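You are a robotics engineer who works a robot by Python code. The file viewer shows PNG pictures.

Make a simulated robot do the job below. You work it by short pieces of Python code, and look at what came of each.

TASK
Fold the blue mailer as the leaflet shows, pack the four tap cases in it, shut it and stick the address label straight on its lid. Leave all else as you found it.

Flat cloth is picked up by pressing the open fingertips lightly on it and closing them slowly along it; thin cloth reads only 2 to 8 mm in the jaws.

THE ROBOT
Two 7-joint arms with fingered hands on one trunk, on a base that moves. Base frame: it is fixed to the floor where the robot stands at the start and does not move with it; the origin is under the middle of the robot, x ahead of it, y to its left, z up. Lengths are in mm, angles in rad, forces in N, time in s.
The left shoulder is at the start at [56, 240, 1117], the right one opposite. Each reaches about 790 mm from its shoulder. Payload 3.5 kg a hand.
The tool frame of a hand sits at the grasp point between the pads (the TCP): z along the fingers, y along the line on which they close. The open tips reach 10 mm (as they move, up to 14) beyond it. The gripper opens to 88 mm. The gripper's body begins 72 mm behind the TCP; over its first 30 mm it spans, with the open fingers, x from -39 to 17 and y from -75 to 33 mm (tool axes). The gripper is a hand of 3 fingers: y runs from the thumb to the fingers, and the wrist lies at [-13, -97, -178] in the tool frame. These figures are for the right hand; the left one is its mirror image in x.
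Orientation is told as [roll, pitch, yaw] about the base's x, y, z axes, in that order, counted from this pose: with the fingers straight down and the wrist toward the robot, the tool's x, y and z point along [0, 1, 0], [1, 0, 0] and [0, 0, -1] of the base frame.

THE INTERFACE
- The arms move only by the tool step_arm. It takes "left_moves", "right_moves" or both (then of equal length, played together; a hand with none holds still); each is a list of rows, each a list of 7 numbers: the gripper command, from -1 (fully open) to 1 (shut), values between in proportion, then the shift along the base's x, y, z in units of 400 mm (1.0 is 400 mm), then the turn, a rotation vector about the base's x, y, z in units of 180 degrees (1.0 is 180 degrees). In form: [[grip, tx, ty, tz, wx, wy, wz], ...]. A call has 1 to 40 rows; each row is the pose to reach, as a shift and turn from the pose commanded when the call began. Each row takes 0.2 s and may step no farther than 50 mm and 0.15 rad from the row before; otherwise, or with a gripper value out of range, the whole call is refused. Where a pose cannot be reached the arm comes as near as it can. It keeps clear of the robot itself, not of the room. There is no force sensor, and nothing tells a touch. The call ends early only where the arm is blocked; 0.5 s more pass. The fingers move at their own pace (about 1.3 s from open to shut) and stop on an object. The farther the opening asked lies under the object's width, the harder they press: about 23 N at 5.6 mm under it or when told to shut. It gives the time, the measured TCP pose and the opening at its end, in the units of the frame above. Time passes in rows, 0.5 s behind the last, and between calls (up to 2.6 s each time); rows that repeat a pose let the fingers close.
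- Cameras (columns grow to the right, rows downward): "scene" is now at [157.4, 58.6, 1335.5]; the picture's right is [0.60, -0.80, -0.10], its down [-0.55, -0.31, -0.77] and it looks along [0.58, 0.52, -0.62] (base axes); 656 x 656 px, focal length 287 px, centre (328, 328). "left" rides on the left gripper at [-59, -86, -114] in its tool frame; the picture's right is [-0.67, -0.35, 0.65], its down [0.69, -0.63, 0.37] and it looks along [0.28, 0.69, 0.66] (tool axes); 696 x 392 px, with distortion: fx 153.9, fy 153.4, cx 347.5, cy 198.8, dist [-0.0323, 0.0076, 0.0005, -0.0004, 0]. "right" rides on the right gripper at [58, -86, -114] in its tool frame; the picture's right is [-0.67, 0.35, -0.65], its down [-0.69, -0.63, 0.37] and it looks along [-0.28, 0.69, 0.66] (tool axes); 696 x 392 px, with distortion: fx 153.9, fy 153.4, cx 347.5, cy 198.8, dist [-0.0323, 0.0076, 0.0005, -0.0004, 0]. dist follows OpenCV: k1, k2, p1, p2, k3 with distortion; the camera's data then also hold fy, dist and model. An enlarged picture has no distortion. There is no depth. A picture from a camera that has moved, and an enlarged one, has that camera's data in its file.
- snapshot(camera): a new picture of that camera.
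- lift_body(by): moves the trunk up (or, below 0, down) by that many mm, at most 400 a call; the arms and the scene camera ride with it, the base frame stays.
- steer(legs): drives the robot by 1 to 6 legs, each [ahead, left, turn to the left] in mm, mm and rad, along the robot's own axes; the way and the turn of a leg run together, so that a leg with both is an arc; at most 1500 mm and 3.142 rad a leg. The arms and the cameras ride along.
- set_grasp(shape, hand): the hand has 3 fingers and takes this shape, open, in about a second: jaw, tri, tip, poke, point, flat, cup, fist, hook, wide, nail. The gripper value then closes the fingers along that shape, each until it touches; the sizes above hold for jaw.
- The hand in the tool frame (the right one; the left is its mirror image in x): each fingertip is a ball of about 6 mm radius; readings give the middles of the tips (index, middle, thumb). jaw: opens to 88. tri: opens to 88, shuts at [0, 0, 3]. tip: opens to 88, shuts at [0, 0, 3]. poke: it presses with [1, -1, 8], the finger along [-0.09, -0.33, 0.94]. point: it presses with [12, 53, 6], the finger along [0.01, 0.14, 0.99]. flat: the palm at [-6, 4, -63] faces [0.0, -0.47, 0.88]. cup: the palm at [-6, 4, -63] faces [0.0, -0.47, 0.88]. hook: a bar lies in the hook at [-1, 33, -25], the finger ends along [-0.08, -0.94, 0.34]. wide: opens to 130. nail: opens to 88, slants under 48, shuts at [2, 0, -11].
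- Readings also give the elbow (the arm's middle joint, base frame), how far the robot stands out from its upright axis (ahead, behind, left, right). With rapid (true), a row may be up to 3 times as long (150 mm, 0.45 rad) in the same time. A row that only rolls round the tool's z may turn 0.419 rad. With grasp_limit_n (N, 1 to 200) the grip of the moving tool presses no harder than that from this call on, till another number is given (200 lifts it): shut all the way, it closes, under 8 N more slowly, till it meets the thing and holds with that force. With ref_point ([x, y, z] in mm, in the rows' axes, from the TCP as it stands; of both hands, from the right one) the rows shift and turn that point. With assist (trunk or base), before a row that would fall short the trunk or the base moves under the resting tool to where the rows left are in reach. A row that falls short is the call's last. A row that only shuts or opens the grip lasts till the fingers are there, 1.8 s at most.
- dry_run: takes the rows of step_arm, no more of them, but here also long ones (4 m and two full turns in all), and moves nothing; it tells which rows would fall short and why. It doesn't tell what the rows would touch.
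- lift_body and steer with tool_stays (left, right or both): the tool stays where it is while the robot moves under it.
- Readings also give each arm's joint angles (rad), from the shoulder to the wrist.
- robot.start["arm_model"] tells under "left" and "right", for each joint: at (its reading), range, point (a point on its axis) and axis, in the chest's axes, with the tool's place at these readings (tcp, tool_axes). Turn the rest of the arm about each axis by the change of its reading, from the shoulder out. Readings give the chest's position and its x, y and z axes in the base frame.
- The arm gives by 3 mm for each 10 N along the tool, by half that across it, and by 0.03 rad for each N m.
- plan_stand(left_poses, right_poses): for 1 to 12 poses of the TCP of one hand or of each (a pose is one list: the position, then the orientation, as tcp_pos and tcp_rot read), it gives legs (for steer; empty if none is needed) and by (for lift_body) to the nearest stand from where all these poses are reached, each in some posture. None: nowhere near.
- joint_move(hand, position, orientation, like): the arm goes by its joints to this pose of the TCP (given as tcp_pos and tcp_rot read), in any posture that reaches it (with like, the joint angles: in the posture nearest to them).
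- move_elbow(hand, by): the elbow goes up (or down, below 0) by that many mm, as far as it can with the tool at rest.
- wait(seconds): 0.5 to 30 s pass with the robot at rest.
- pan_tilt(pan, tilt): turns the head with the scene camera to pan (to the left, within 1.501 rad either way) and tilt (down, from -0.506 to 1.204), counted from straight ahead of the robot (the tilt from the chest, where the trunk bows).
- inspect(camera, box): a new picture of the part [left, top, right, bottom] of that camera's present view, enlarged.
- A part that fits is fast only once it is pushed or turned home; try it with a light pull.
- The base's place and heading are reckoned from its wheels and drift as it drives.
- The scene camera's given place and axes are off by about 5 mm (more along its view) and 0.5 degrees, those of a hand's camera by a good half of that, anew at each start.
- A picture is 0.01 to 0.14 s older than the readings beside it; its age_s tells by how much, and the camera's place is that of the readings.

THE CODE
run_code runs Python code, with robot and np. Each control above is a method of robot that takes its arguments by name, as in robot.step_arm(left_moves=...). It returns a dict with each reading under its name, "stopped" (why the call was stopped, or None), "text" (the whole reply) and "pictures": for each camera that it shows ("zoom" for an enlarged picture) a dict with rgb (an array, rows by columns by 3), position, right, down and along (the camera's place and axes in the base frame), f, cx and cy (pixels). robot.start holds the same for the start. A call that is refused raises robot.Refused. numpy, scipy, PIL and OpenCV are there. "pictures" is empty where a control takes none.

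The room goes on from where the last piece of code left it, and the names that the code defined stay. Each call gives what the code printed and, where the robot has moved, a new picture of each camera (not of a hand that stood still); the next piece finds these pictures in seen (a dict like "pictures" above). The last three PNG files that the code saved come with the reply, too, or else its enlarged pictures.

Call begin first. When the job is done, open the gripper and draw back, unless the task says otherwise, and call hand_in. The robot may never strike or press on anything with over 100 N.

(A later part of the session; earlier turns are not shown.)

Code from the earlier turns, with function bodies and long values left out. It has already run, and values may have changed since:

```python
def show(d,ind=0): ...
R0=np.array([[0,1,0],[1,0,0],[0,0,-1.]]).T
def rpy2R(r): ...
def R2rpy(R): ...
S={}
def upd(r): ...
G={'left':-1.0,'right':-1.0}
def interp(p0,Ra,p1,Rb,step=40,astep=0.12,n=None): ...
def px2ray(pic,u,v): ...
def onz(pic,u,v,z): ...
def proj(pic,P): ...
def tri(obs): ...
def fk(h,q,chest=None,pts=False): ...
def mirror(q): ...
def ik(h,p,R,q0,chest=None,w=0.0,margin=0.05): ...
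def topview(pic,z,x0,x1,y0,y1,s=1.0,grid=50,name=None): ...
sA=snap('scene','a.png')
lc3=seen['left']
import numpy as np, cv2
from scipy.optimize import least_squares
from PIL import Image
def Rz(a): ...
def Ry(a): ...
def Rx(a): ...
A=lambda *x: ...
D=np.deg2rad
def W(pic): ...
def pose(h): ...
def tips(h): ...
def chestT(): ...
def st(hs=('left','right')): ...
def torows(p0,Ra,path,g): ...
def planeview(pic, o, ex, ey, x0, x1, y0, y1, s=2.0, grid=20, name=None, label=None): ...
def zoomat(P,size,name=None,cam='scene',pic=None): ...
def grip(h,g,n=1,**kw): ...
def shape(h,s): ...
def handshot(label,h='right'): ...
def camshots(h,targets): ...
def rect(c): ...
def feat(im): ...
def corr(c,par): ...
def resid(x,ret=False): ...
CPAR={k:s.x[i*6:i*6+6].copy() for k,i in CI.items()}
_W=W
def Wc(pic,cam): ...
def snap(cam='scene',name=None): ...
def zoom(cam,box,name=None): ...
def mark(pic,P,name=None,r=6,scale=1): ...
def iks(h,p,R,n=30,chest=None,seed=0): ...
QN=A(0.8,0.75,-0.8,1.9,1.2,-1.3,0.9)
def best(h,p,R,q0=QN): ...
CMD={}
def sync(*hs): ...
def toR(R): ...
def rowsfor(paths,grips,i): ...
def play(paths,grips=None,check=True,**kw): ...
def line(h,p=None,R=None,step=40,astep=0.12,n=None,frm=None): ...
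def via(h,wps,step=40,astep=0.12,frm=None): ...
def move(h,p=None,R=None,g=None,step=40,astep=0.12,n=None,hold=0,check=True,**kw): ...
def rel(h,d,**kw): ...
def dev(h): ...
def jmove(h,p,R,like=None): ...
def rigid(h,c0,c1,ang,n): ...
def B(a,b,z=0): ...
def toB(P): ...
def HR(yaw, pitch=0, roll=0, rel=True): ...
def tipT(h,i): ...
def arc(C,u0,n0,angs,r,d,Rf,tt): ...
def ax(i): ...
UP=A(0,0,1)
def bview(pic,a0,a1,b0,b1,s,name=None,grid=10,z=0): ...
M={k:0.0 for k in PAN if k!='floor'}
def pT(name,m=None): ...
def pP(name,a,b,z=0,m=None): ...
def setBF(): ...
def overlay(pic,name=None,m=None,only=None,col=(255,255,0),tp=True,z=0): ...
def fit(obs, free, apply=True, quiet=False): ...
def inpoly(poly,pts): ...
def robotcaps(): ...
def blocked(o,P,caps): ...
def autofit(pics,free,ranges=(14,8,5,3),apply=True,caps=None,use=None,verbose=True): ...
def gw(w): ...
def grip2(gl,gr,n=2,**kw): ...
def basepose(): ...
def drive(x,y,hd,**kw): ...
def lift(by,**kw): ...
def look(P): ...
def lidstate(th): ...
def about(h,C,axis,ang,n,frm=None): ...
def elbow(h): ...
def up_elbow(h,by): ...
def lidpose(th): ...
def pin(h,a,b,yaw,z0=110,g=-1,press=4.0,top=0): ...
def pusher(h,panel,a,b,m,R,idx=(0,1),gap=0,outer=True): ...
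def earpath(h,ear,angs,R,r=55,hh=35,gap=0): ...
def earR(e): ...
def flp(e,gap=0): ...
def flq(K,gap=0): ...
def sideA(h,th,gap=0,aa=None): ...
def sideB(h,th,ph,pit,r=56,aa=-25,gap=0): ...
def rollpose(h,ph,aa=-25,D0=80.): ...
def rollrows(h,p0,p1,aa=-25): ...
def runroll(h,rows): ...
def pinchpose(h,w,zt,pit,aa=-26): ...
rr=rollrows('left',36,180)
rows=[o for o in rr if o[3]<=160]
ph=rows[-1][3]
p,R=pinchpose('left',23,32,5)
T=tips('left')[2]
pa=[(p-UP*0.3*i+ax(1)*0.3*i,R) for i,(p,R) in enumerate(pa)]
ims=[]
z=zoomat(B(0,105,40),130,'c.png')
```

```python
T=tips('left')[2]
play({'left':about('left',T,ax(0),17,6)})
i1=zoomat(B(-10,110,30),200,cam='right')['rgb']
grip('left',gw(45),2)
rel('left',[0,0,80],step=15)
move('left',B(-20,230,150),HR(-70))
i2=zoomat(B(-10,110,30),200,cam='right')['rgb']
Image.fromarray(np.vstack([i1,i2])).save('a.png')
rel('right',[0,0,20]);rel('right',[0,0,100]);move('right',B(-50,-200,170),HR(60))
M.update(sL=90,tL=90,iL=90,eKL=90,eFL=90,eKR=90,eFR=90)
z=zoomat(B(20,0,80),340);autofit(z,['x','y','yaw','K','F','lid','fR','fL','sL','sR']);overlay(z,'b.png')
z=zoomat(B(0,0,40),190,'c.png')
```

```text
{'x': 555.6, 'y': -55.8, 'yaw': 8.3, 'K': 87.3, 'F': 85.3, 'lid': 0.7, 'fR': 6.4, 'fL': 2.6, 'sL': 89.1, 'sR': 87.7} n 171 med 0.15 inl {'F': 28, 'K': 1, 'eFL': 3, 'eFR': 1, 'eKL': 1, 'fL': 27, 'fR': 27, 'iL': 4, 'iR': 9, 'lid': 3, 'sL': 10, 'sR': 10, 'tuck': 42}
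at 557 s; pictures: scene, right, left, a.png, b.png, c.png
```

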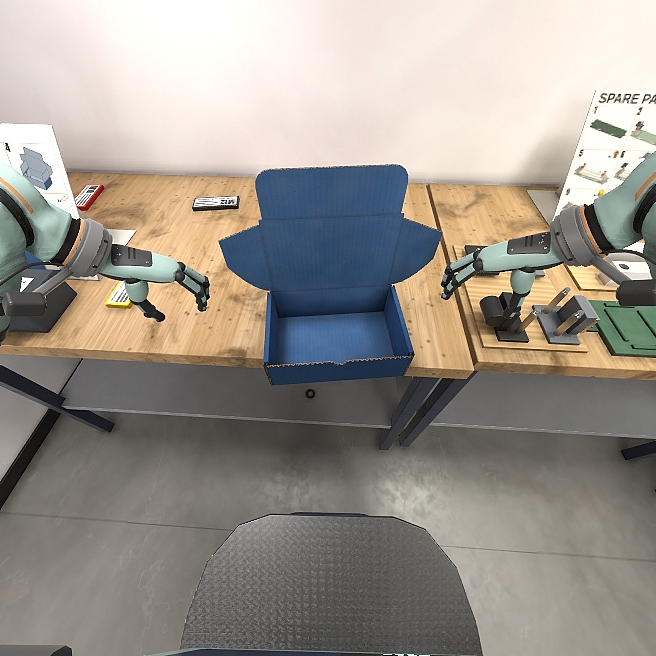

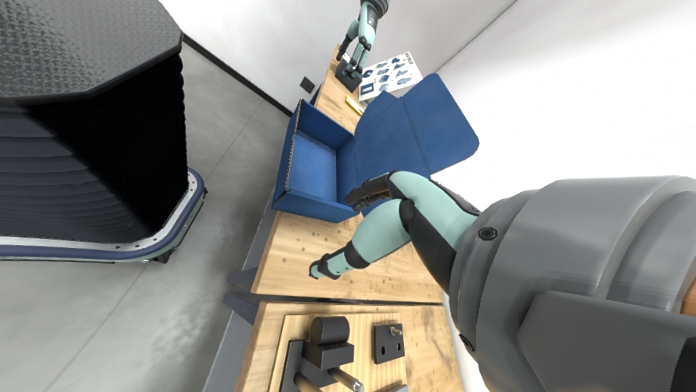

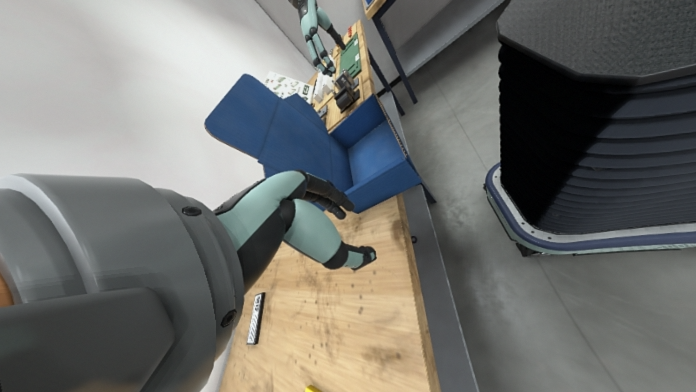

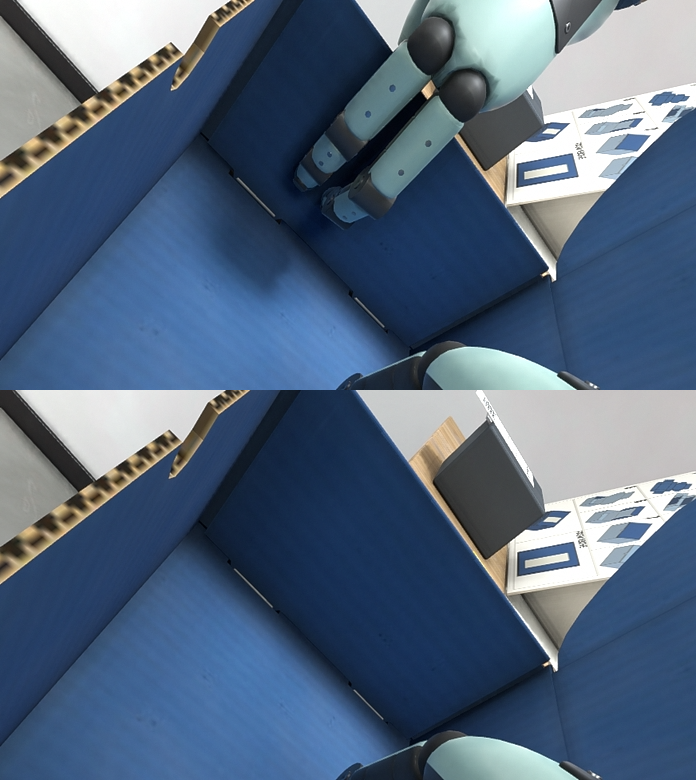

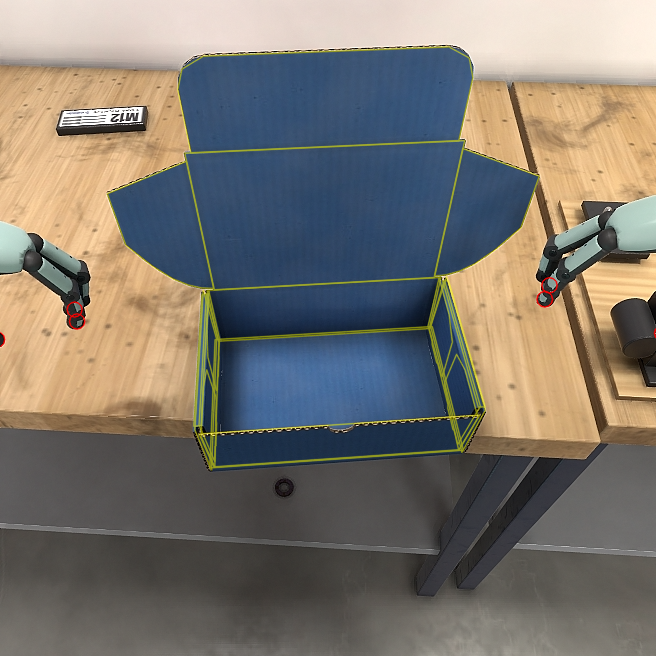

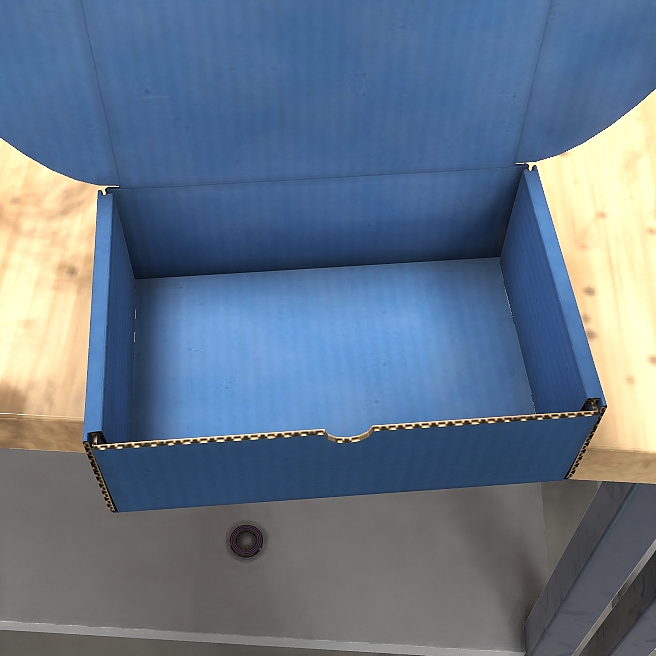

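```python
G['left']=G['right']=gw(40)
play({'left':line('left',B(-10,118,130),HR(-82)),'right':line('right',B(-10,-118,130),HR(78))});sync()
play({'left':line('left',B(-10,118,52),HR(-82),step=15),'right':line('right',B(-10,-118,52),HR(78),step=15)})
grip2(1,1,grasp_limit_n=12);print(S['left_width'],S['right_width'])
c0=B(0,0,0);c1=A(620,-50,829)
play({h:line(h,CMD[h][0]+UP*6) for h in('left','right')})
play({h:rigid(h,c0+UP*6,c1,D(-M['yaw']),8) for h in('left','right')})
play({h:line(h,CMD[h][0]-UP*7,step=4) for h in('left','right')})
grip2(gw(40),gw(40),grasp_limit_n=200)
play({h:line(h,CMD[h][0]+UP*70,step=15) for h in('left','right')})
M.update(x=620,y=-50,yaw=0);setBF()
z=zoomat(B(20,0,80),340);autofit(z,['x','y','yaw','K','F']);overlay(z,'b.png');st()
```

```text
10.0 3.9
{'x': 620.9, 'y': -53.2, 'yaw': 0.1, 'K': 87.4, 'F': 84.8} n 128 med 0.18 inl {'F': 28, 'eFL': 0, 'eFR': 1, 'eKL': 0, 'fL': 9, 'fR': 7, 'iL': 5, 'iR': 6, 'lid': 3, 'sL': 10, 'sR': 10, 'tuck': 42}
left [608.9  68.1 944.2] [ -0.2  -0.2 -81.8] w 40.2 jaw elb [387. 272. 974.] q [ 1.04  0.54 -0.23  1.56  2.06 -2.16  0.07]
   tips [[607.8, 41.8, 941.1], [622.5, 44.2, 941.6], [604.7, 94.2, 942.4]]
right [ 611.5 -167.2  942.5] [ 0.  -0.2 77.8] w 38.4 jaw elb [ 411. -405.  961.] q [ 0.98  0.55 -0.24  1.69  1.94 -2.08  0.22]
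   tips [[612.1, -141.1, 938.7], [625.7, -143.1, 940.3], [605.4, -193.2, 939.3]]
stopped None t 570.4 base [ 76. -80.] 0.057 chest [ 105.  -78. 1117.]
at 570 s; pictures: scene, right, left, b.png
```

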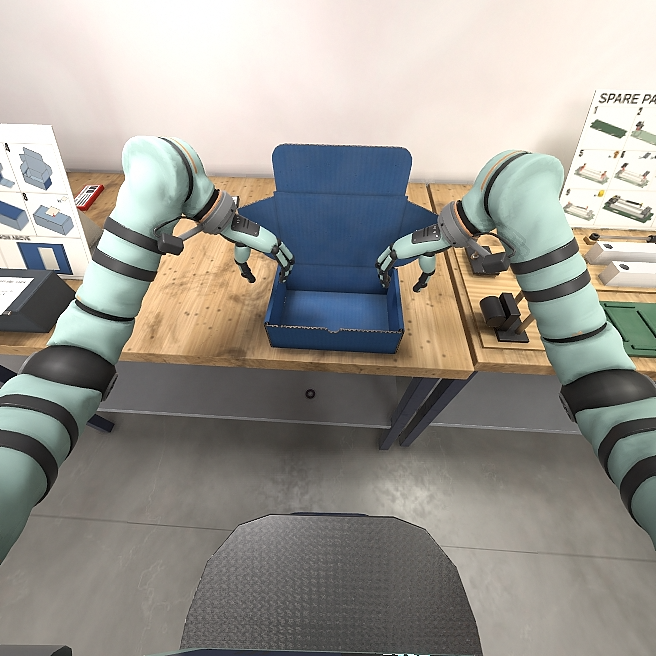

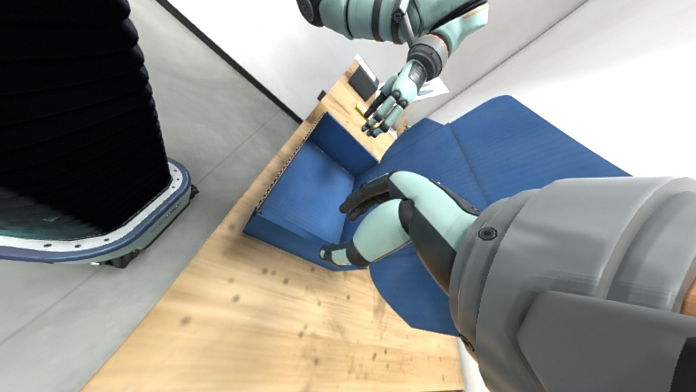

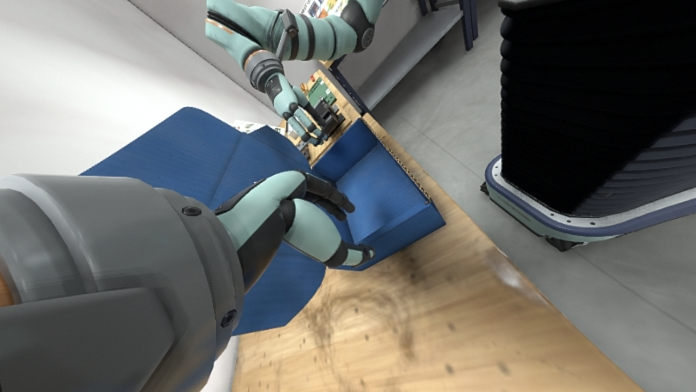

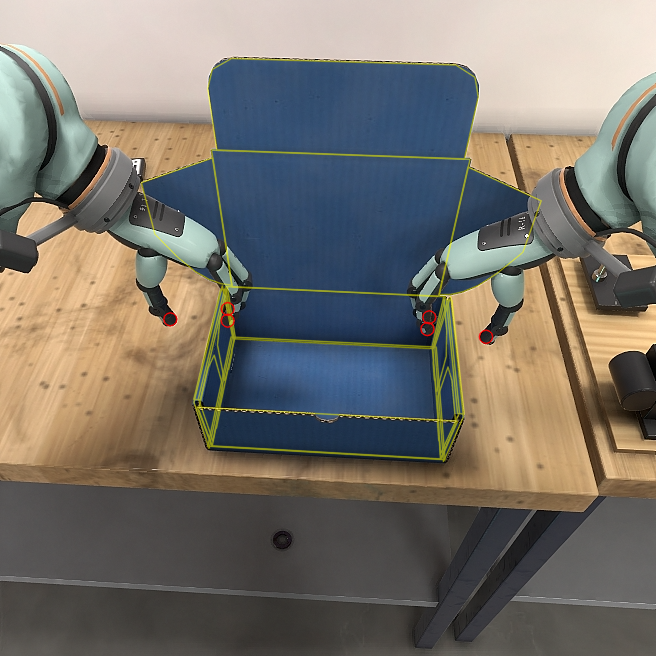

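```python
grip2(gw(70),gw(70))
sync()
def fing(h,P,R,idx=(0,1)):
    return np.array(P)-R@np.mean([tipT(h,i) for i in idx],0),R
for zz in (100,90,86,83,81):
    play({'left':line('left',*fing('left',B(-5,117.5,zz),HR(-88))),'right':line('right',*fing('right',B(-5,-117.5,zz),HR(88)))},check=zz>95)
    print(zz,dev('left')[0],dev('right')[0],toB(tips('left'))[:2].round().tolist(),toB(tips('right'))[:2].round().tolist())
i1=zoomat(B(0,114,10),150,cam='right')['rgb'];i2=zoomat(B(0,-114,10),150,cam='left')['rgb']
Image.fromarray(np.vstack([i1,i2])).save('a.png')
play({h:line(h,CMD[h][0]+UP*50,step=15) for h in('left','right')})
play({'left':line('left',[500,200,1020],HR(-50)),'right':line('right',[480,-260,1020],HR(50))})
z=zoomat(B(0,0,40),170,'c.png')
```

```text
100 [ 1.3 -1.7  0.2] [-1.3  0.7  1.2] [[-11.0, 115.0, 100.0], [3.0, 116.0, 101.0]] [[-14.0, -116.0, 101.0], [1.0, -117.0, 102.0]]
90 [ 0.4 -1.5 -0.4] [-0.6  0.2  2.4] [[-12.0, 116.0, 89.0], [3.0, 117.0, 90.0]] [[-13.0, -117.0, 92.0], [2.0, -118.0, 93.0]]
86 [ 0.5 -0.8  0.3] [-1.   0.   0.9] [[-12.0, 116.0, 86.0], [3.0, 117.0, 87.0]] [[-13.0, -117.0, 86.0], [1.0, -118.0, 87.0]]
83 [ 0.1 -1.1  1.8] [-1.7  0.   2.4] [[-12.0, 116.0, 84.0], [3.0, 115.0, 85.0]] [[-14.0, -117.0, 85.0], [1.0, -118.0, 86.0]]
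81 [ 0.2 -1.5  3.9] [-2.1  0.4  4. ] [[-12.0, 116.0, 85.0], [3.0, 116.0, 86.0]] [[-14.0, -117.0, 85.0], [0.0, -117.0, 86.0]]
at 578 s; pictures: scene, right, left, a.png, c.png
```

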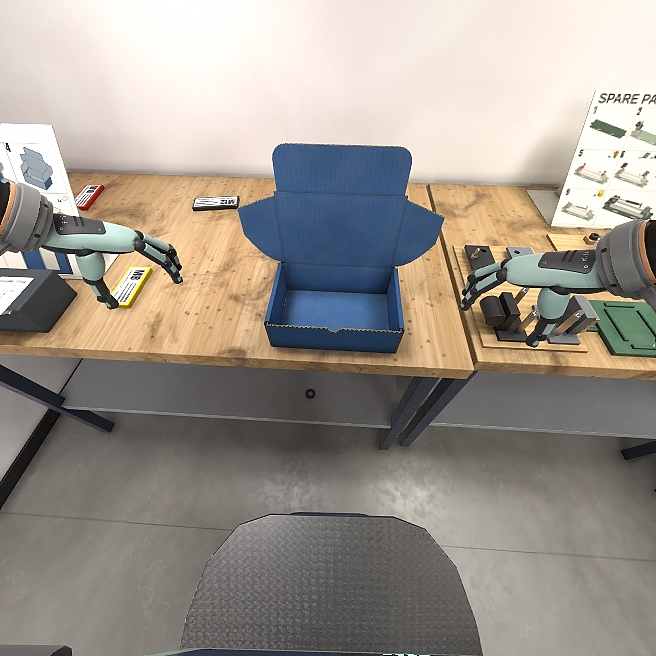

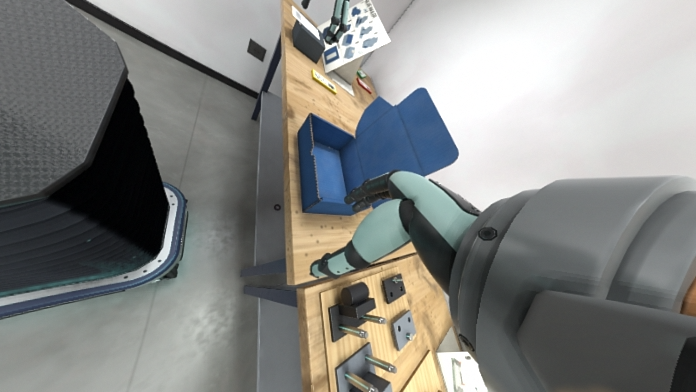

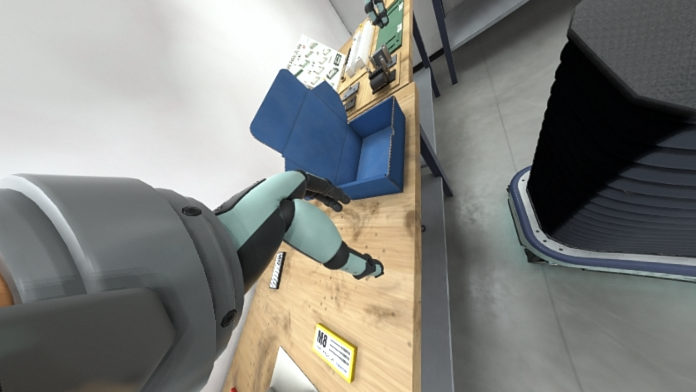

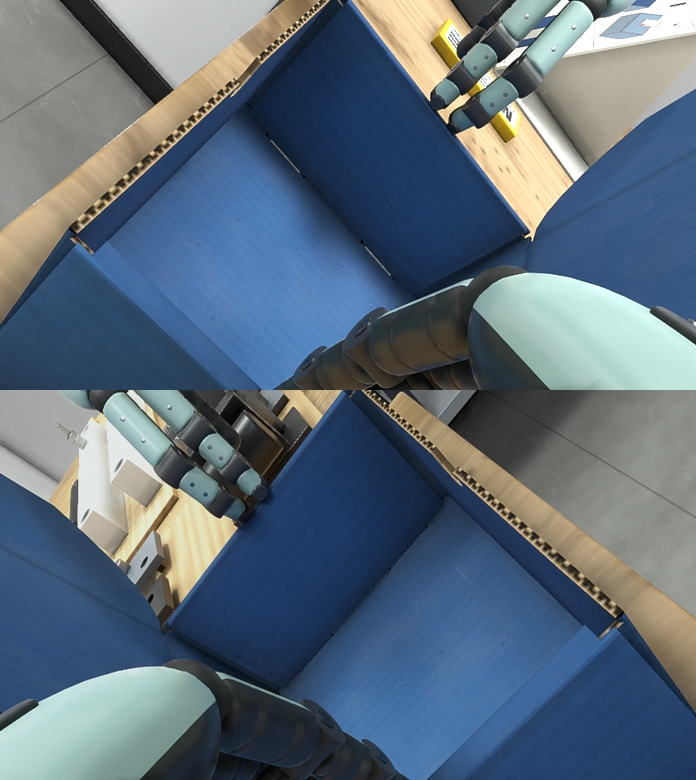

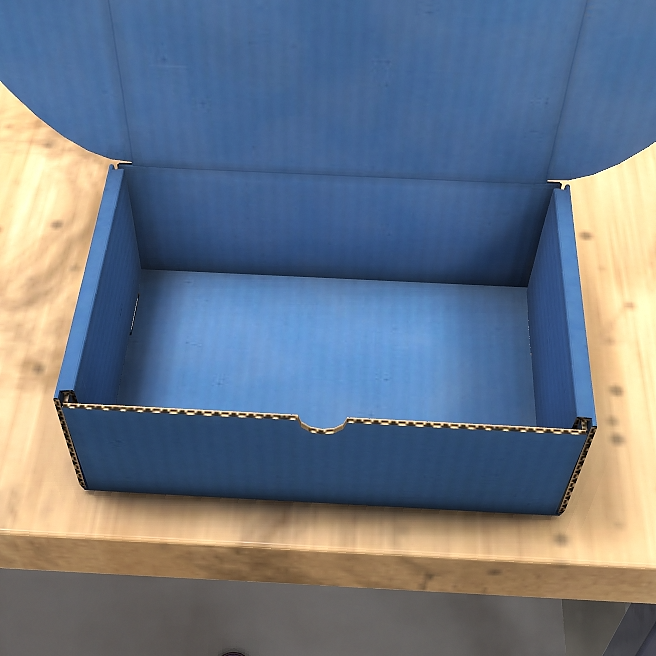

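```python
def BR(x,y,z):
    p,h=basepose();return A(p[0],p[1],0)+Rz(h)@A(x,y,z)
def goto(h,p,R,g=None,q0=None,**kw):
    R=toR(R)
    try: return move(h,p,R,g=g,**kw)
    except RuntimeError as e:
        if str(e)!='unreachable': raise
        q,e,ea=best(h,p,R,QN if q0 is None else q0);print('joint move',q.round(2),round(e,1))
        return jmove(h,p,R,like=q)
def park(h,dz=-70,x=270,y=420):
    s_=1 if h=='left' else -1
    return goto(h,BR(x,s_*y,chestT()[0][2]+dz),Rz(basepose()[1]-s_*D(15))@R0,q0=A(-0.3,1.2,0.8,2.3,1.8,-1.5,0.8))
park('right');goto('left',BR(380,260,1060),HR(-30,0,rel=False))
drive(225,60,-5);lift(-70);st();print(S['stands out'])
look([950,330,830])
zk=zoomat([1020,325,830],90,'a.png');zy=zoomat([680,425,830],130,'b.png')
```

```text
base [229.  59.] -5.5
left [627.1 284.6 992.5] [  0.3   0.1 -38.3] w 69.9 jaw elb [ 420.  583. 1067.] q [ 0.19  1.66  0.7   2.42  2.28 -1.56  0.89]
   tips [[656.7, 255.2, 989.3], [665.0, 265.7, 989.8], [593.7, 310.5, 990.3]]
right [ 456.4 -381.   976.7] [-0.2  0.1  9.9] w 72.9 jaw elb [ 104. -423. 1032.] q [-0.86  1.08  1.62  2.4   2.42 -1.6   0.47]
   tips [[496.0, -368.6, 972.7], [498.7, -382.4, 972.4], [414.7, -387.9, 973.7]]
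stopped None t 585.5 base [229.  59.] -0.096 chest [ 284.   58. 1040.]
[438.0, 265.0, 603.0, 563.0]
at 587 s; pictures: scene, right, left, a.png, b.png
```

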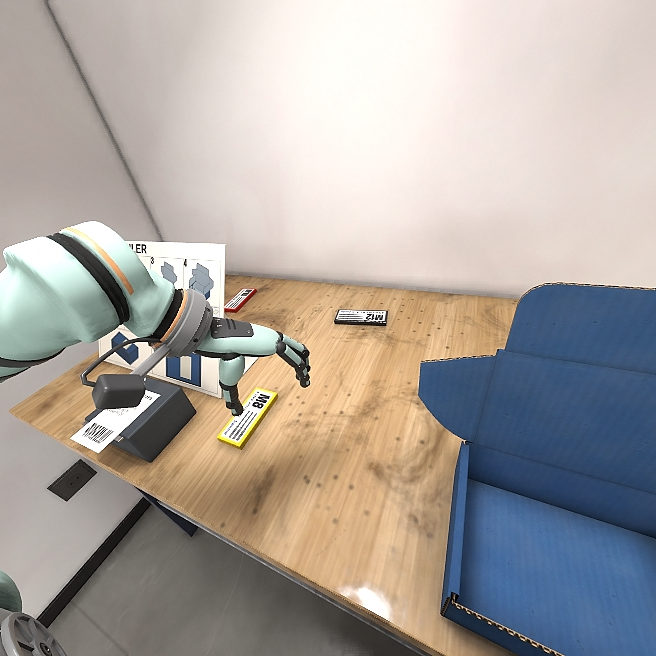

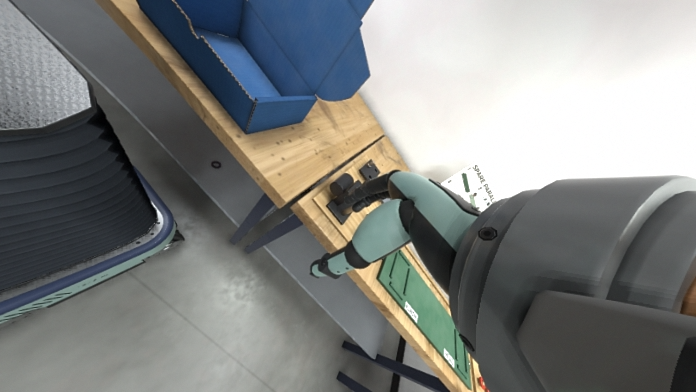

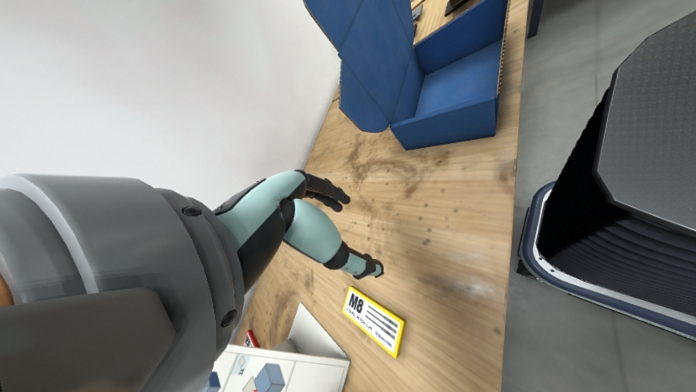

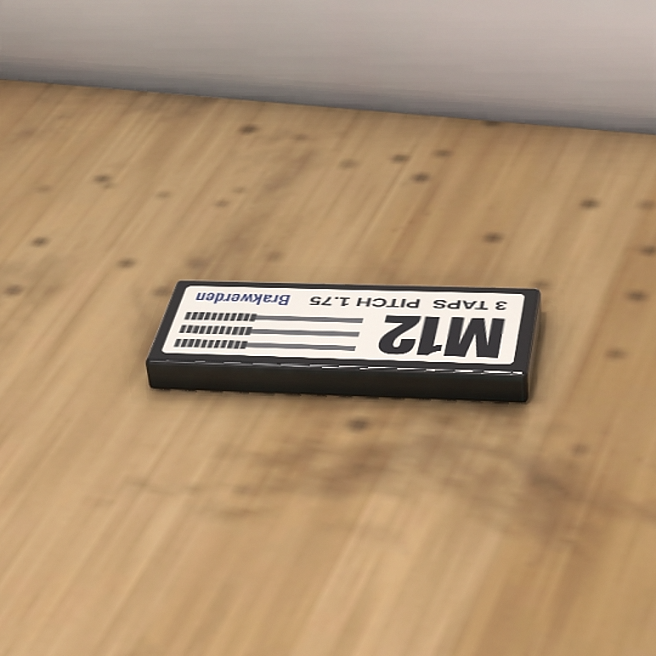

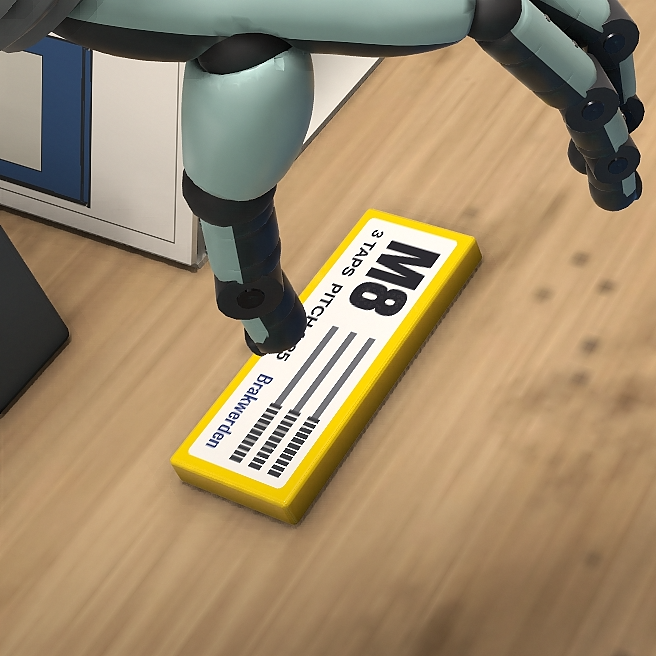

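```python
ZT=820.0
def fitcase(obs,x0):
    # obs: (pic,sl,sw,top,u,v); x0=(x,y,yaw deg,L,W,H)
    def P(x,sl,sw,top): return A(x[0],x[1],ZT+top*x[5])+Rz(D(x[2]))@A(sl*x[3]/2,sw*x[4]/2,0)
    def f(x): return np.concatenate([(proj(p,P(x,sl,sw,t))[0]-(u,v))*np.linalg.norm(P(x,sl,sw,t)-p['position'])/p['f'] for p,sl,sw,t,u,v in obs]+[0.01*(x-np.array(x0))])
    s=least_squares(f,x0);print(s.x.round(1),'res',abs(s.fun[:-6]).max().round(1));return s.x
CASE={}
CASE['black']=fitcase([(zk,1,1,1,144,360),(zk,1,-1,1,179,280),(zk,-1,-1,1,541,287),(zk,-1,1,1,529,374),(zk,1,1,0,149,388),(zk,-1,1,0,527,404)],[1020,325,95,130,55,15])
CASE['yellow']=fitcase([(zy,-1,1,1,168,461),(zy,-1,-1,1,286,505),(zy,1,-1,1,478,237),(zy,1,1,1,368,207),(zy,-1,-1,0,296,527),(zy,-1,1,0,181,483),(zy,1,-1,0,483,259)],[680,425,0,120,50,15])
c=CASE['black']
goto('left',[800,300,1000],HR(0,-15,rel=False),g=-1)
goto('left',[c[0]-10,c[1],960],HR(c[2]-90,-10,rel=False));st(['left'])
```

```text
[1022.3  322.1   99.7  131.3   51.3   12.2] res 0.6
[6.750e+02 4.197e+02 4.000e-01 1.187e+02 5.160e+01 1.270e+01] res 0.9
DRY: ['left hand would fall short: row 5, 6 (row 5: joint 2 at its end (1 is at the shoulder); short by 18.0 mm and 0.017 rad; another posture of the arm reaches the last pose; with assist the robot looks for a place from which the rows are in reach)']
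joint move [ 1.47  0.94 -0.59  1.14  1.19 -1.55  1.09] 0.0
left [942.  487.7 998.7] [ -9.2 -14.7  19.6] w 80.6 jaw elb [ 536.  537. 1035.] q [ 1.13  1.42 -0.36  1.43  1.42 -1.4   1.11]
   tips [[987.3, 498.4, 1007.8], [983.3, 511.3, 1006.7], [899.2, 471.7, 983.7]]
stopped stopped (left hand): the arm was blocked; the commanded pose is now the measured one t 590.6 base [229.  59.] -0.096 chest [ 290.   62. 1036.]
at 591 s; pictures: scene, right, left
```

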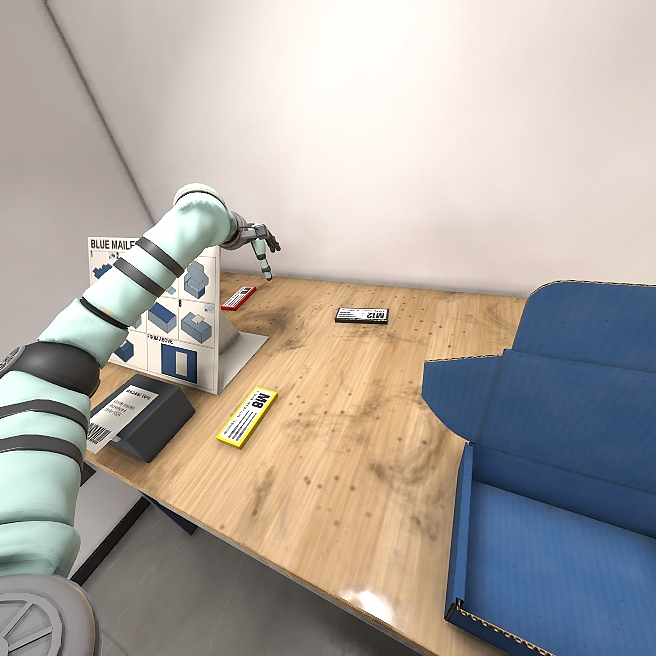

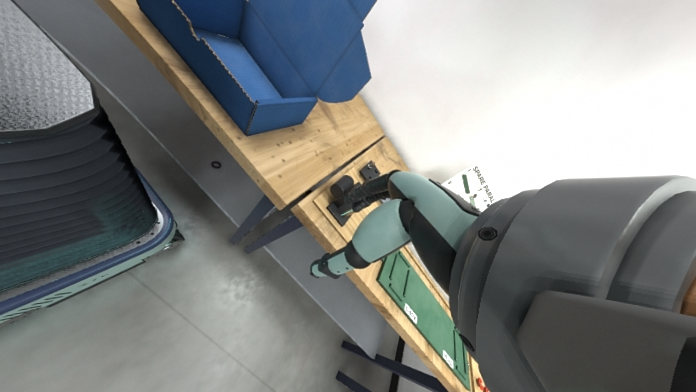

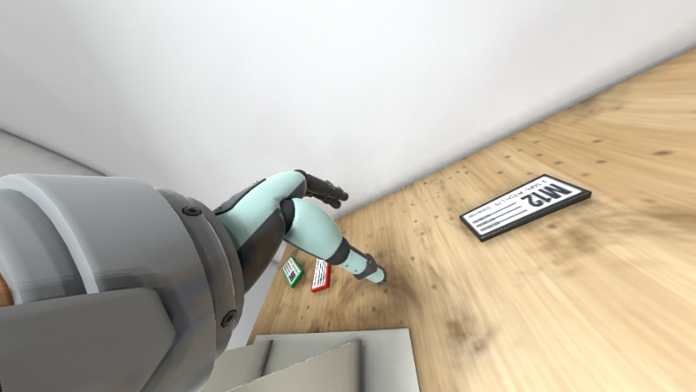

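```python
lcB=snap('left')
sync('left')
for tgt in ([915,400,1000],[900,420,1005]):
    try: move('left',tgt,step=15);break
    except RuntimeError: pass
st(['left'])
s5=snap()
im=mark(s5,[A(871,529,1071),A(689,510,821),A(883,511,821),A(541,531,821),A(649,534,821)],r=4)
Image.fromarray(im).crop((0,200,330,530)).resize((990,990),Image.BICUBIC).save('a.png')
```

```text
left [ 913.2  396.4 1006.1] [ -9.6 -15.8  19.5] w 80.2 jaw elb [ 540.  533. 1036.] q [ 1.16  1.4  -0.41  1.72  1.38 -1.57  1.47]
   tips [[959.7, 407.6, 1017.5], [956.7, 421.2, 1015.4], [868.1, 380.8, 991.5]]
stopped None t 593.1 base [229.  59.] -0.096 chest [ 286.   57. 1038.]
at 593 s; pictures: scene, right, left, a.png
```

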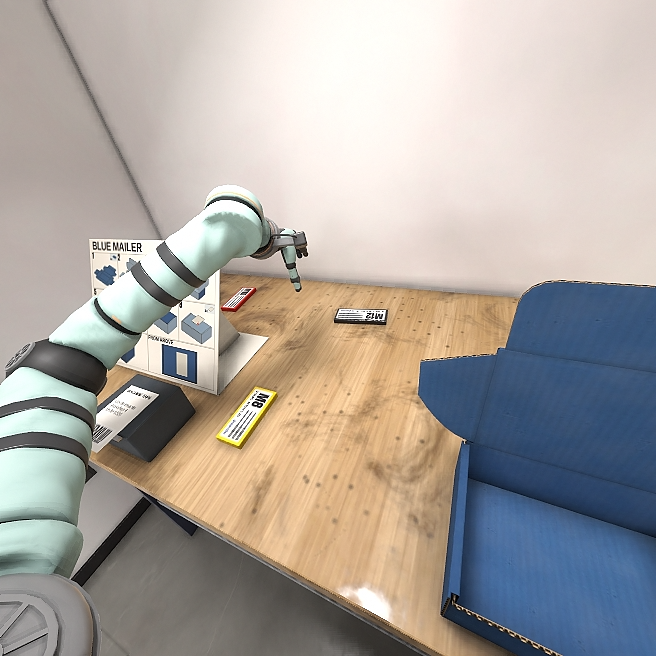

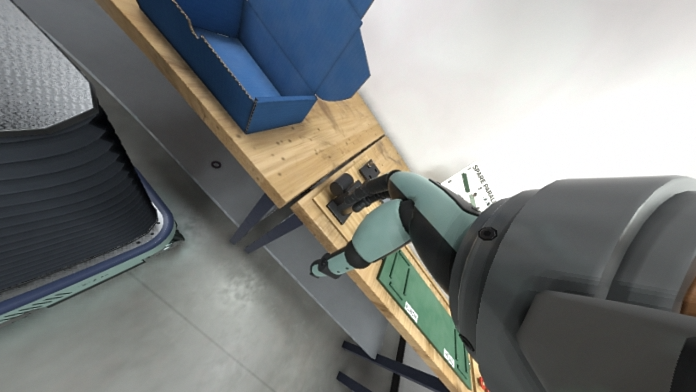

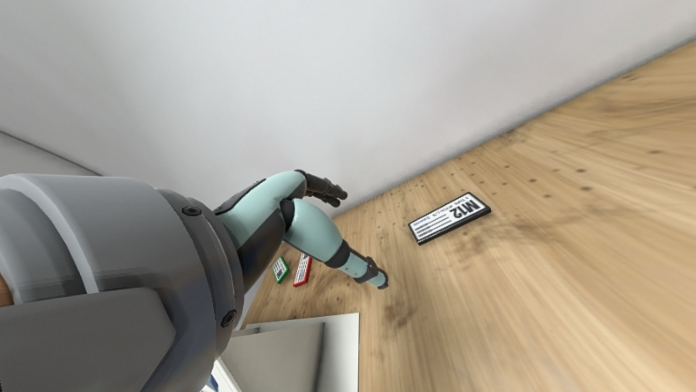

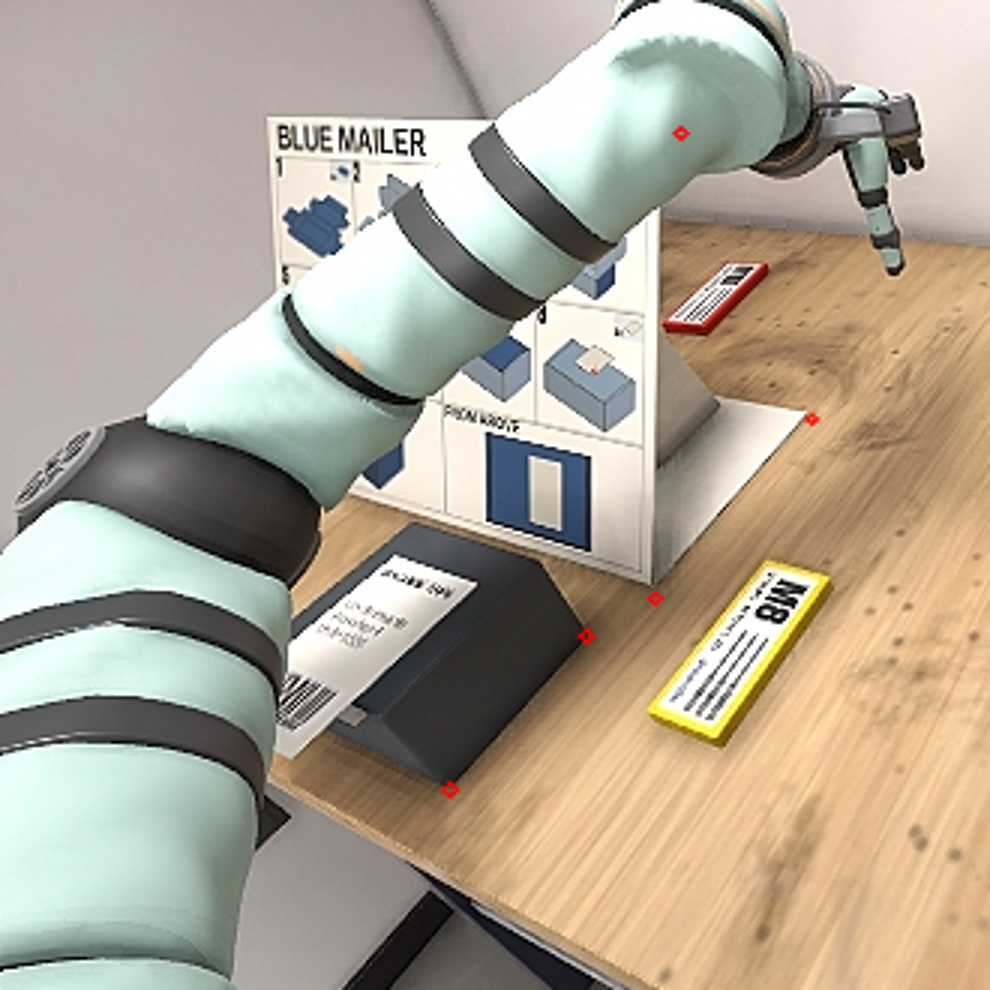

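```python
zl2=zoom('scene',[80,225,290,435],'a.png')
zy2=zoomat([680,425,830],130,'b.png')
print('before',onz(zy,196,268,821).round(),onz(zy,0,209,821).round())
lc4=snap('left');z=zoom('left',[200,220,420,390],'c.png');lz4=z
```

```text
before [693. 506. 821.] [690. 617. 821.]
at 597 s; pictures: a.png, b.png, c.png
```

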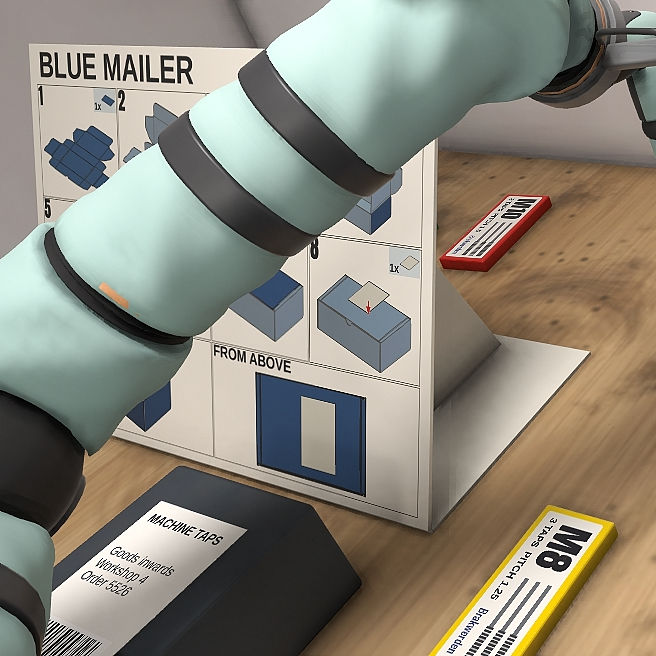

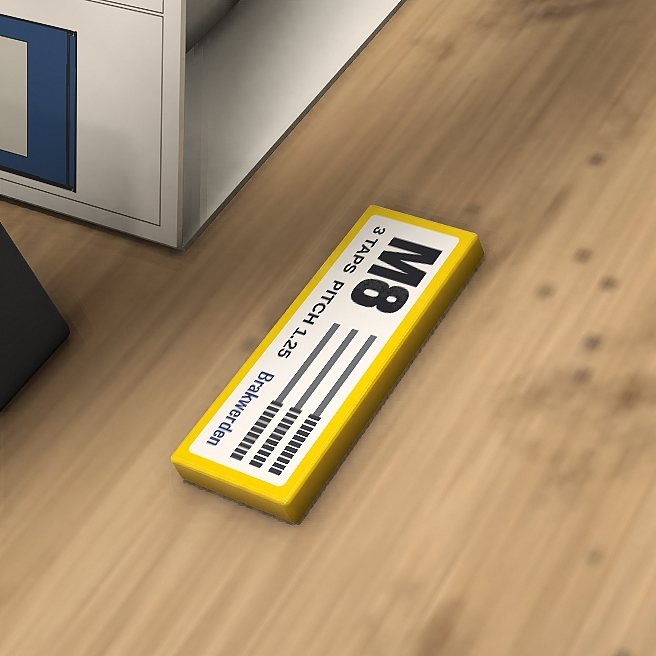

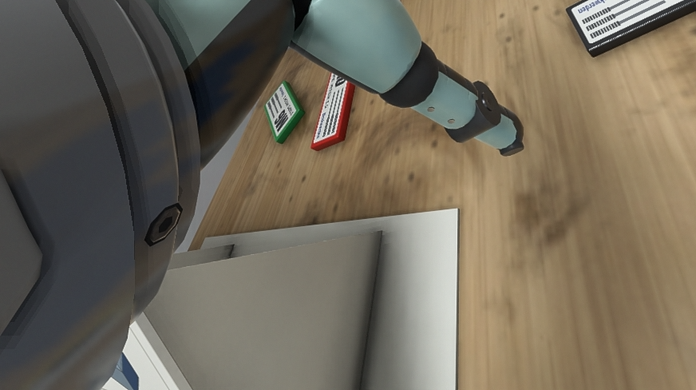

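```python
print('after',onz(zy2,181,250,821).round(),onz(zy2,0,196,821).round(),'stand back right',onz(zl2,590,351,822).round(),onz(lz4,458,209,822).round(),'back left',onz(lz4,205,238,822).round())
print('top left',onz(zl2,27,43,1071).round(),'gusset',onz(lz4,381,231,823).round(),onz(lz4,234,246,823).round())
CASE['red']=fitcase([(zl2,-1,1,1,441,258),(zl2,-1,-1,1,487,262),(zl2,1,-1,1,551,196),(zl2,1,1,1,509,194),(zl2,-1,-1,0,487,272),(zl2,-1,1,0,441,268),(lz4,-1,1,1,311,147),(lz4,-1,-1,1,334,138)],[1020,715,5,125,51,12.5])
topview(lz4,832,850,1200,480,1000,1.6,50,'a.png')
lc3c=corr(_W(lc3),CPAR['left']);topview(lc3c,832,850,1200,480,1000,1.6,50,'b.png')
sAc=corr(_W(sA),CPAR['scene']);print('left wall foot',[onz(sAc,u,v,0).round() for u,v in((5,566),(100,515),(195,466),(350,390))])
```

```text
after [697. 519. 821.] [695. 623. 821.] stand back right [889. 521. 822.] [889. 518. 822.] back left [883. 941. 822.]
top left [ 879. 1031. 1071.] gusset [878. 602. 823.] [873. 853. 823.]
[1030.3  727.     5.2  124.2   51.    10.6] res 3.6
left wall foot [array([-1179.,  1196.,     0.]), array([-799., 1202.,    0.]), array([-344., 1198.,    0.]), array([ 590., 1161.,    0.])]
at 597 s; pictures: a.png, b.png
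```

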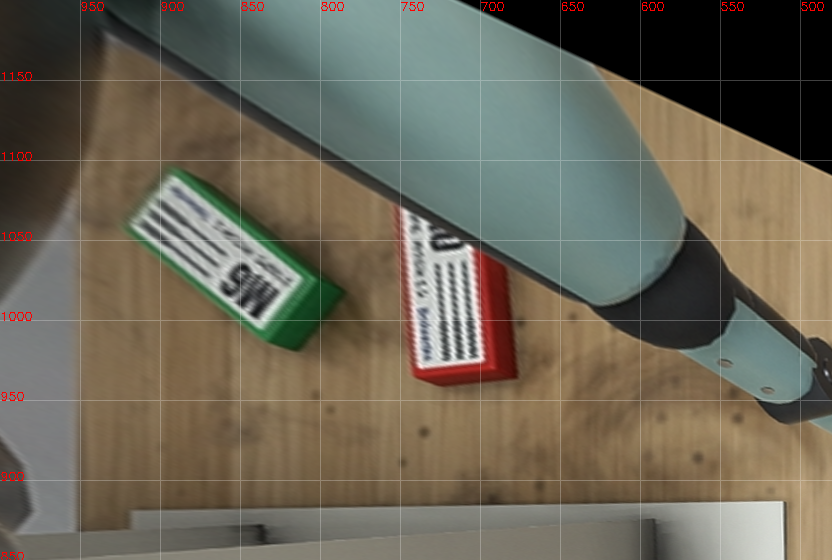

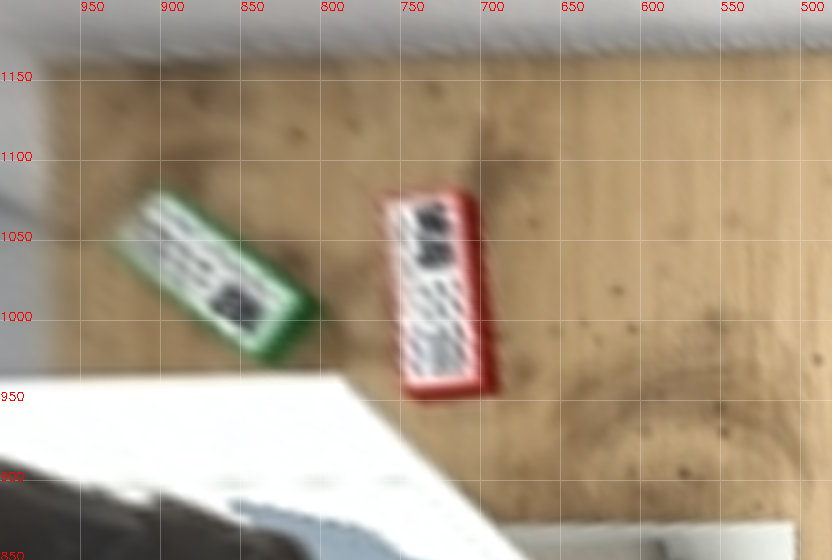

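```python
def grid2(p0,e1,e2,step=12):
    n1=int(np.linalg.norm(e1)/step)+2;n2=int(np.linalg.norm(e2)/step)+2
    return (np.array(p0)[None,None]+np.linspace(0,1,n1)[:,None,None]*np.array(e1)+np.linspace(0,1,n2)[None,:,None]*np.array(e2)).reshape(-1,3)
from scipy.spatial import cKDTree
def buildobs(off=A(0,0,0)):
    global OBS
    leaf=[grid2((697,519,821),(141,0,264),(0,422,0)),grid2((697,519,823),(192,0,0),(0,422,0))]
    for yy in(602,853):
        g=grid2((697,yy,823),(181,0,0),(0,0,264));k=(g[:,0]>=697+(g[:,2]-821)*0.534)&(g[:,0]<=878-(g[:,2]-821)*0.2);leaf.append(g[k])
    disp=[grid2((500,531,890),(155,0,0),(0,130,0)),grid2((541,531,821),(112,0,0),(0,0,66)),grid2((541,660,821),(112,0,0),(0,0,66))]
    neigh=[grid2((530,-700,915),(150,0,0),(0,330,0)),grid2((700,-700,860),(200,0,0),(0,330,0))]
    OBS={k:cKDTree(np.vstack(v)+off) for k,v in dict(leaflet=leaf,dispenser=disp,neighbour=neigh).items()}
buildobs()
def armspheres(h,q,chest=None):
    p,R,P,_=fk(h,q,chest,True);sx=1 if h=='right' else -1;T=lambda x,y,z:p+R@A(sx*x,y,z)
    caps=[(P[1],P[3],62,'upper'),(P[3],P[5],54,'fore'),(P[5],T(-10,-55,-115),40,'wrist'),(T(-8,-50,-100),T(-2,22,-65),22,'palm'),(T(0,-60,-110),T(58,-90,-118),12,'stalk'),(T(58,-90,-118),T(60,-97,-125),24,'cam'),(T(0,25,-65),T(0,50,-15),14,'fing'),(T(5,-28,-70),T(0,-48,-15),14,'thumb')]
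    C=[];Rr=[];N=[]
    for a,b,r,n in caps:
        k=max(2,int(np.linalg.norm(b-a)/15)+1);C.append(np.linspace(a,b,k));Rr+=[r]*k;N+=[n]*k
    return np.vstack(C),np.array(Rr),np.array(N)
def boxtree():
    return cKDTree(np.vstack([np.array([pP(k,a,b) for a in np.linspace(*ra,8) for b in np.linspace(*rb,12)]) for k,ra,rb in(('K',(77,154),(-117,117)),('lid',(154,304),(-110,110)),('tuck',(304,376),(-105,105)),('fL',(200,280),(110,179)),('fR',(200,280),(-179,-110)))]))
def clear(h,q=None,chest=None,box=None):
    C,r,N=armspheres(h,S[h+'_joint angles'] if q is None else q,chest);res=[]
    for k,t in list(OBS.items())+([('lid',box)] if box else []):
        d=t.query(C)[0]-r;i=d.argmin();res.append((round(d[i]),k,str(N[i])))
    big=~np.isin(N,['fing','thumb'])
    for k,d in(('backwall',1170-C[:,0]-r),('leftwall',1185-C[:,1]-r),('table',np.where(big,np.hypot(np.maximum(C[:,2]-820,0)+np.maximum(740-C[:,2],0),np.maximum(511-C[:,0],0))-r,999))):
        i=d.argmin();res.append((round(d[i]),k,str(N[i])))
    return min(res)
def safe(h,p,R=None,seg=60,lim=15,step=30,g=None,lid=True,verbose=False,**kw):
    if g is not None: G[h]=g
    path=line(h,p,R,step=step,astep=0.1);k=max(1,int(seg/step));bt=boxtree() if lid else None;worst=(999,)
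    for i in range(0,len(path),k):
        q=np.array(S[h+'_joint angles'],float);c0=clear(h,box=bt)
        for pp,RR in path[i:i+k]:
            q,e,ea=ik(h,pp,RR,q,w=1,margin=0.0);c=clear(h,q,box=bt)
            if c[0]<lim and c[0]<c0[0]: print('predicted',c,'now',c0,'at',pp.round());raise RuntimeError('clearance')
        play({h:path[i:i+k]},**kw);c=clear(h,box=bt);worst=min(worst,c)
        if verbose: print(CMD[h][0].round(),c,elbow(h).round())
    print(h,'at',pose(h)[0].round(),'min clearance',worst,'elbow',elbow(h).round())
print(clear('left'),S['chest axes'],S['trunk travel left (down, up)'])
c=CASE['black'];Rk=HR(c[2]-90,-5,rel=False)
safe('left',[900,330,960],Rk)
safe('left',[c[0],c[1],900],Rk,g=gw(80));st(['left'])
zk=zoomat([c[0],c[1],830],240,cam='left');mark(zk,[A(c[0],c[1],ZT+c[5])+Rz(D(c[2]))@A(i*c[3]/2,j*c[4]/2,0) for i in(-1,1) for j in(-1,1)],'a.png',r=2);
```

```text
(85, 'dispenser', 'upper') [[0.9364, 0.2049, -0.2848], [-0.2138, 0.9769, 0.0001], [0.2783, 0.0608, 0.9586]] [-126.0, 329.0]
left at [897. 326. 967.] min clearance (81, 'dispenser', 'upper') elbow [ 580.  500. 1027.]
left at [1018.  317.  905.] min clearance (75, 'dispenser', 'upper') elbow [ 639.  410. 1000.]
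left [1018.   317.2  905. ] [-0.2 -5.8  9.6] w 77.6 jaw elb [ 639.  410. 1000.] q [ 1.45  0.91 -0.65  1.08  1.2  -1.48  1.06]
   tips [[1064.0, 319.8, 907.2], [1062.1, 334.3, 906.6], [973.1, 309.8, 898.8]]
stopped None t 603.3 base [229.  59.] -0.094 chest [ 286.   56. 1037.]
at 603 s; pictures: scene, left, a.png
```

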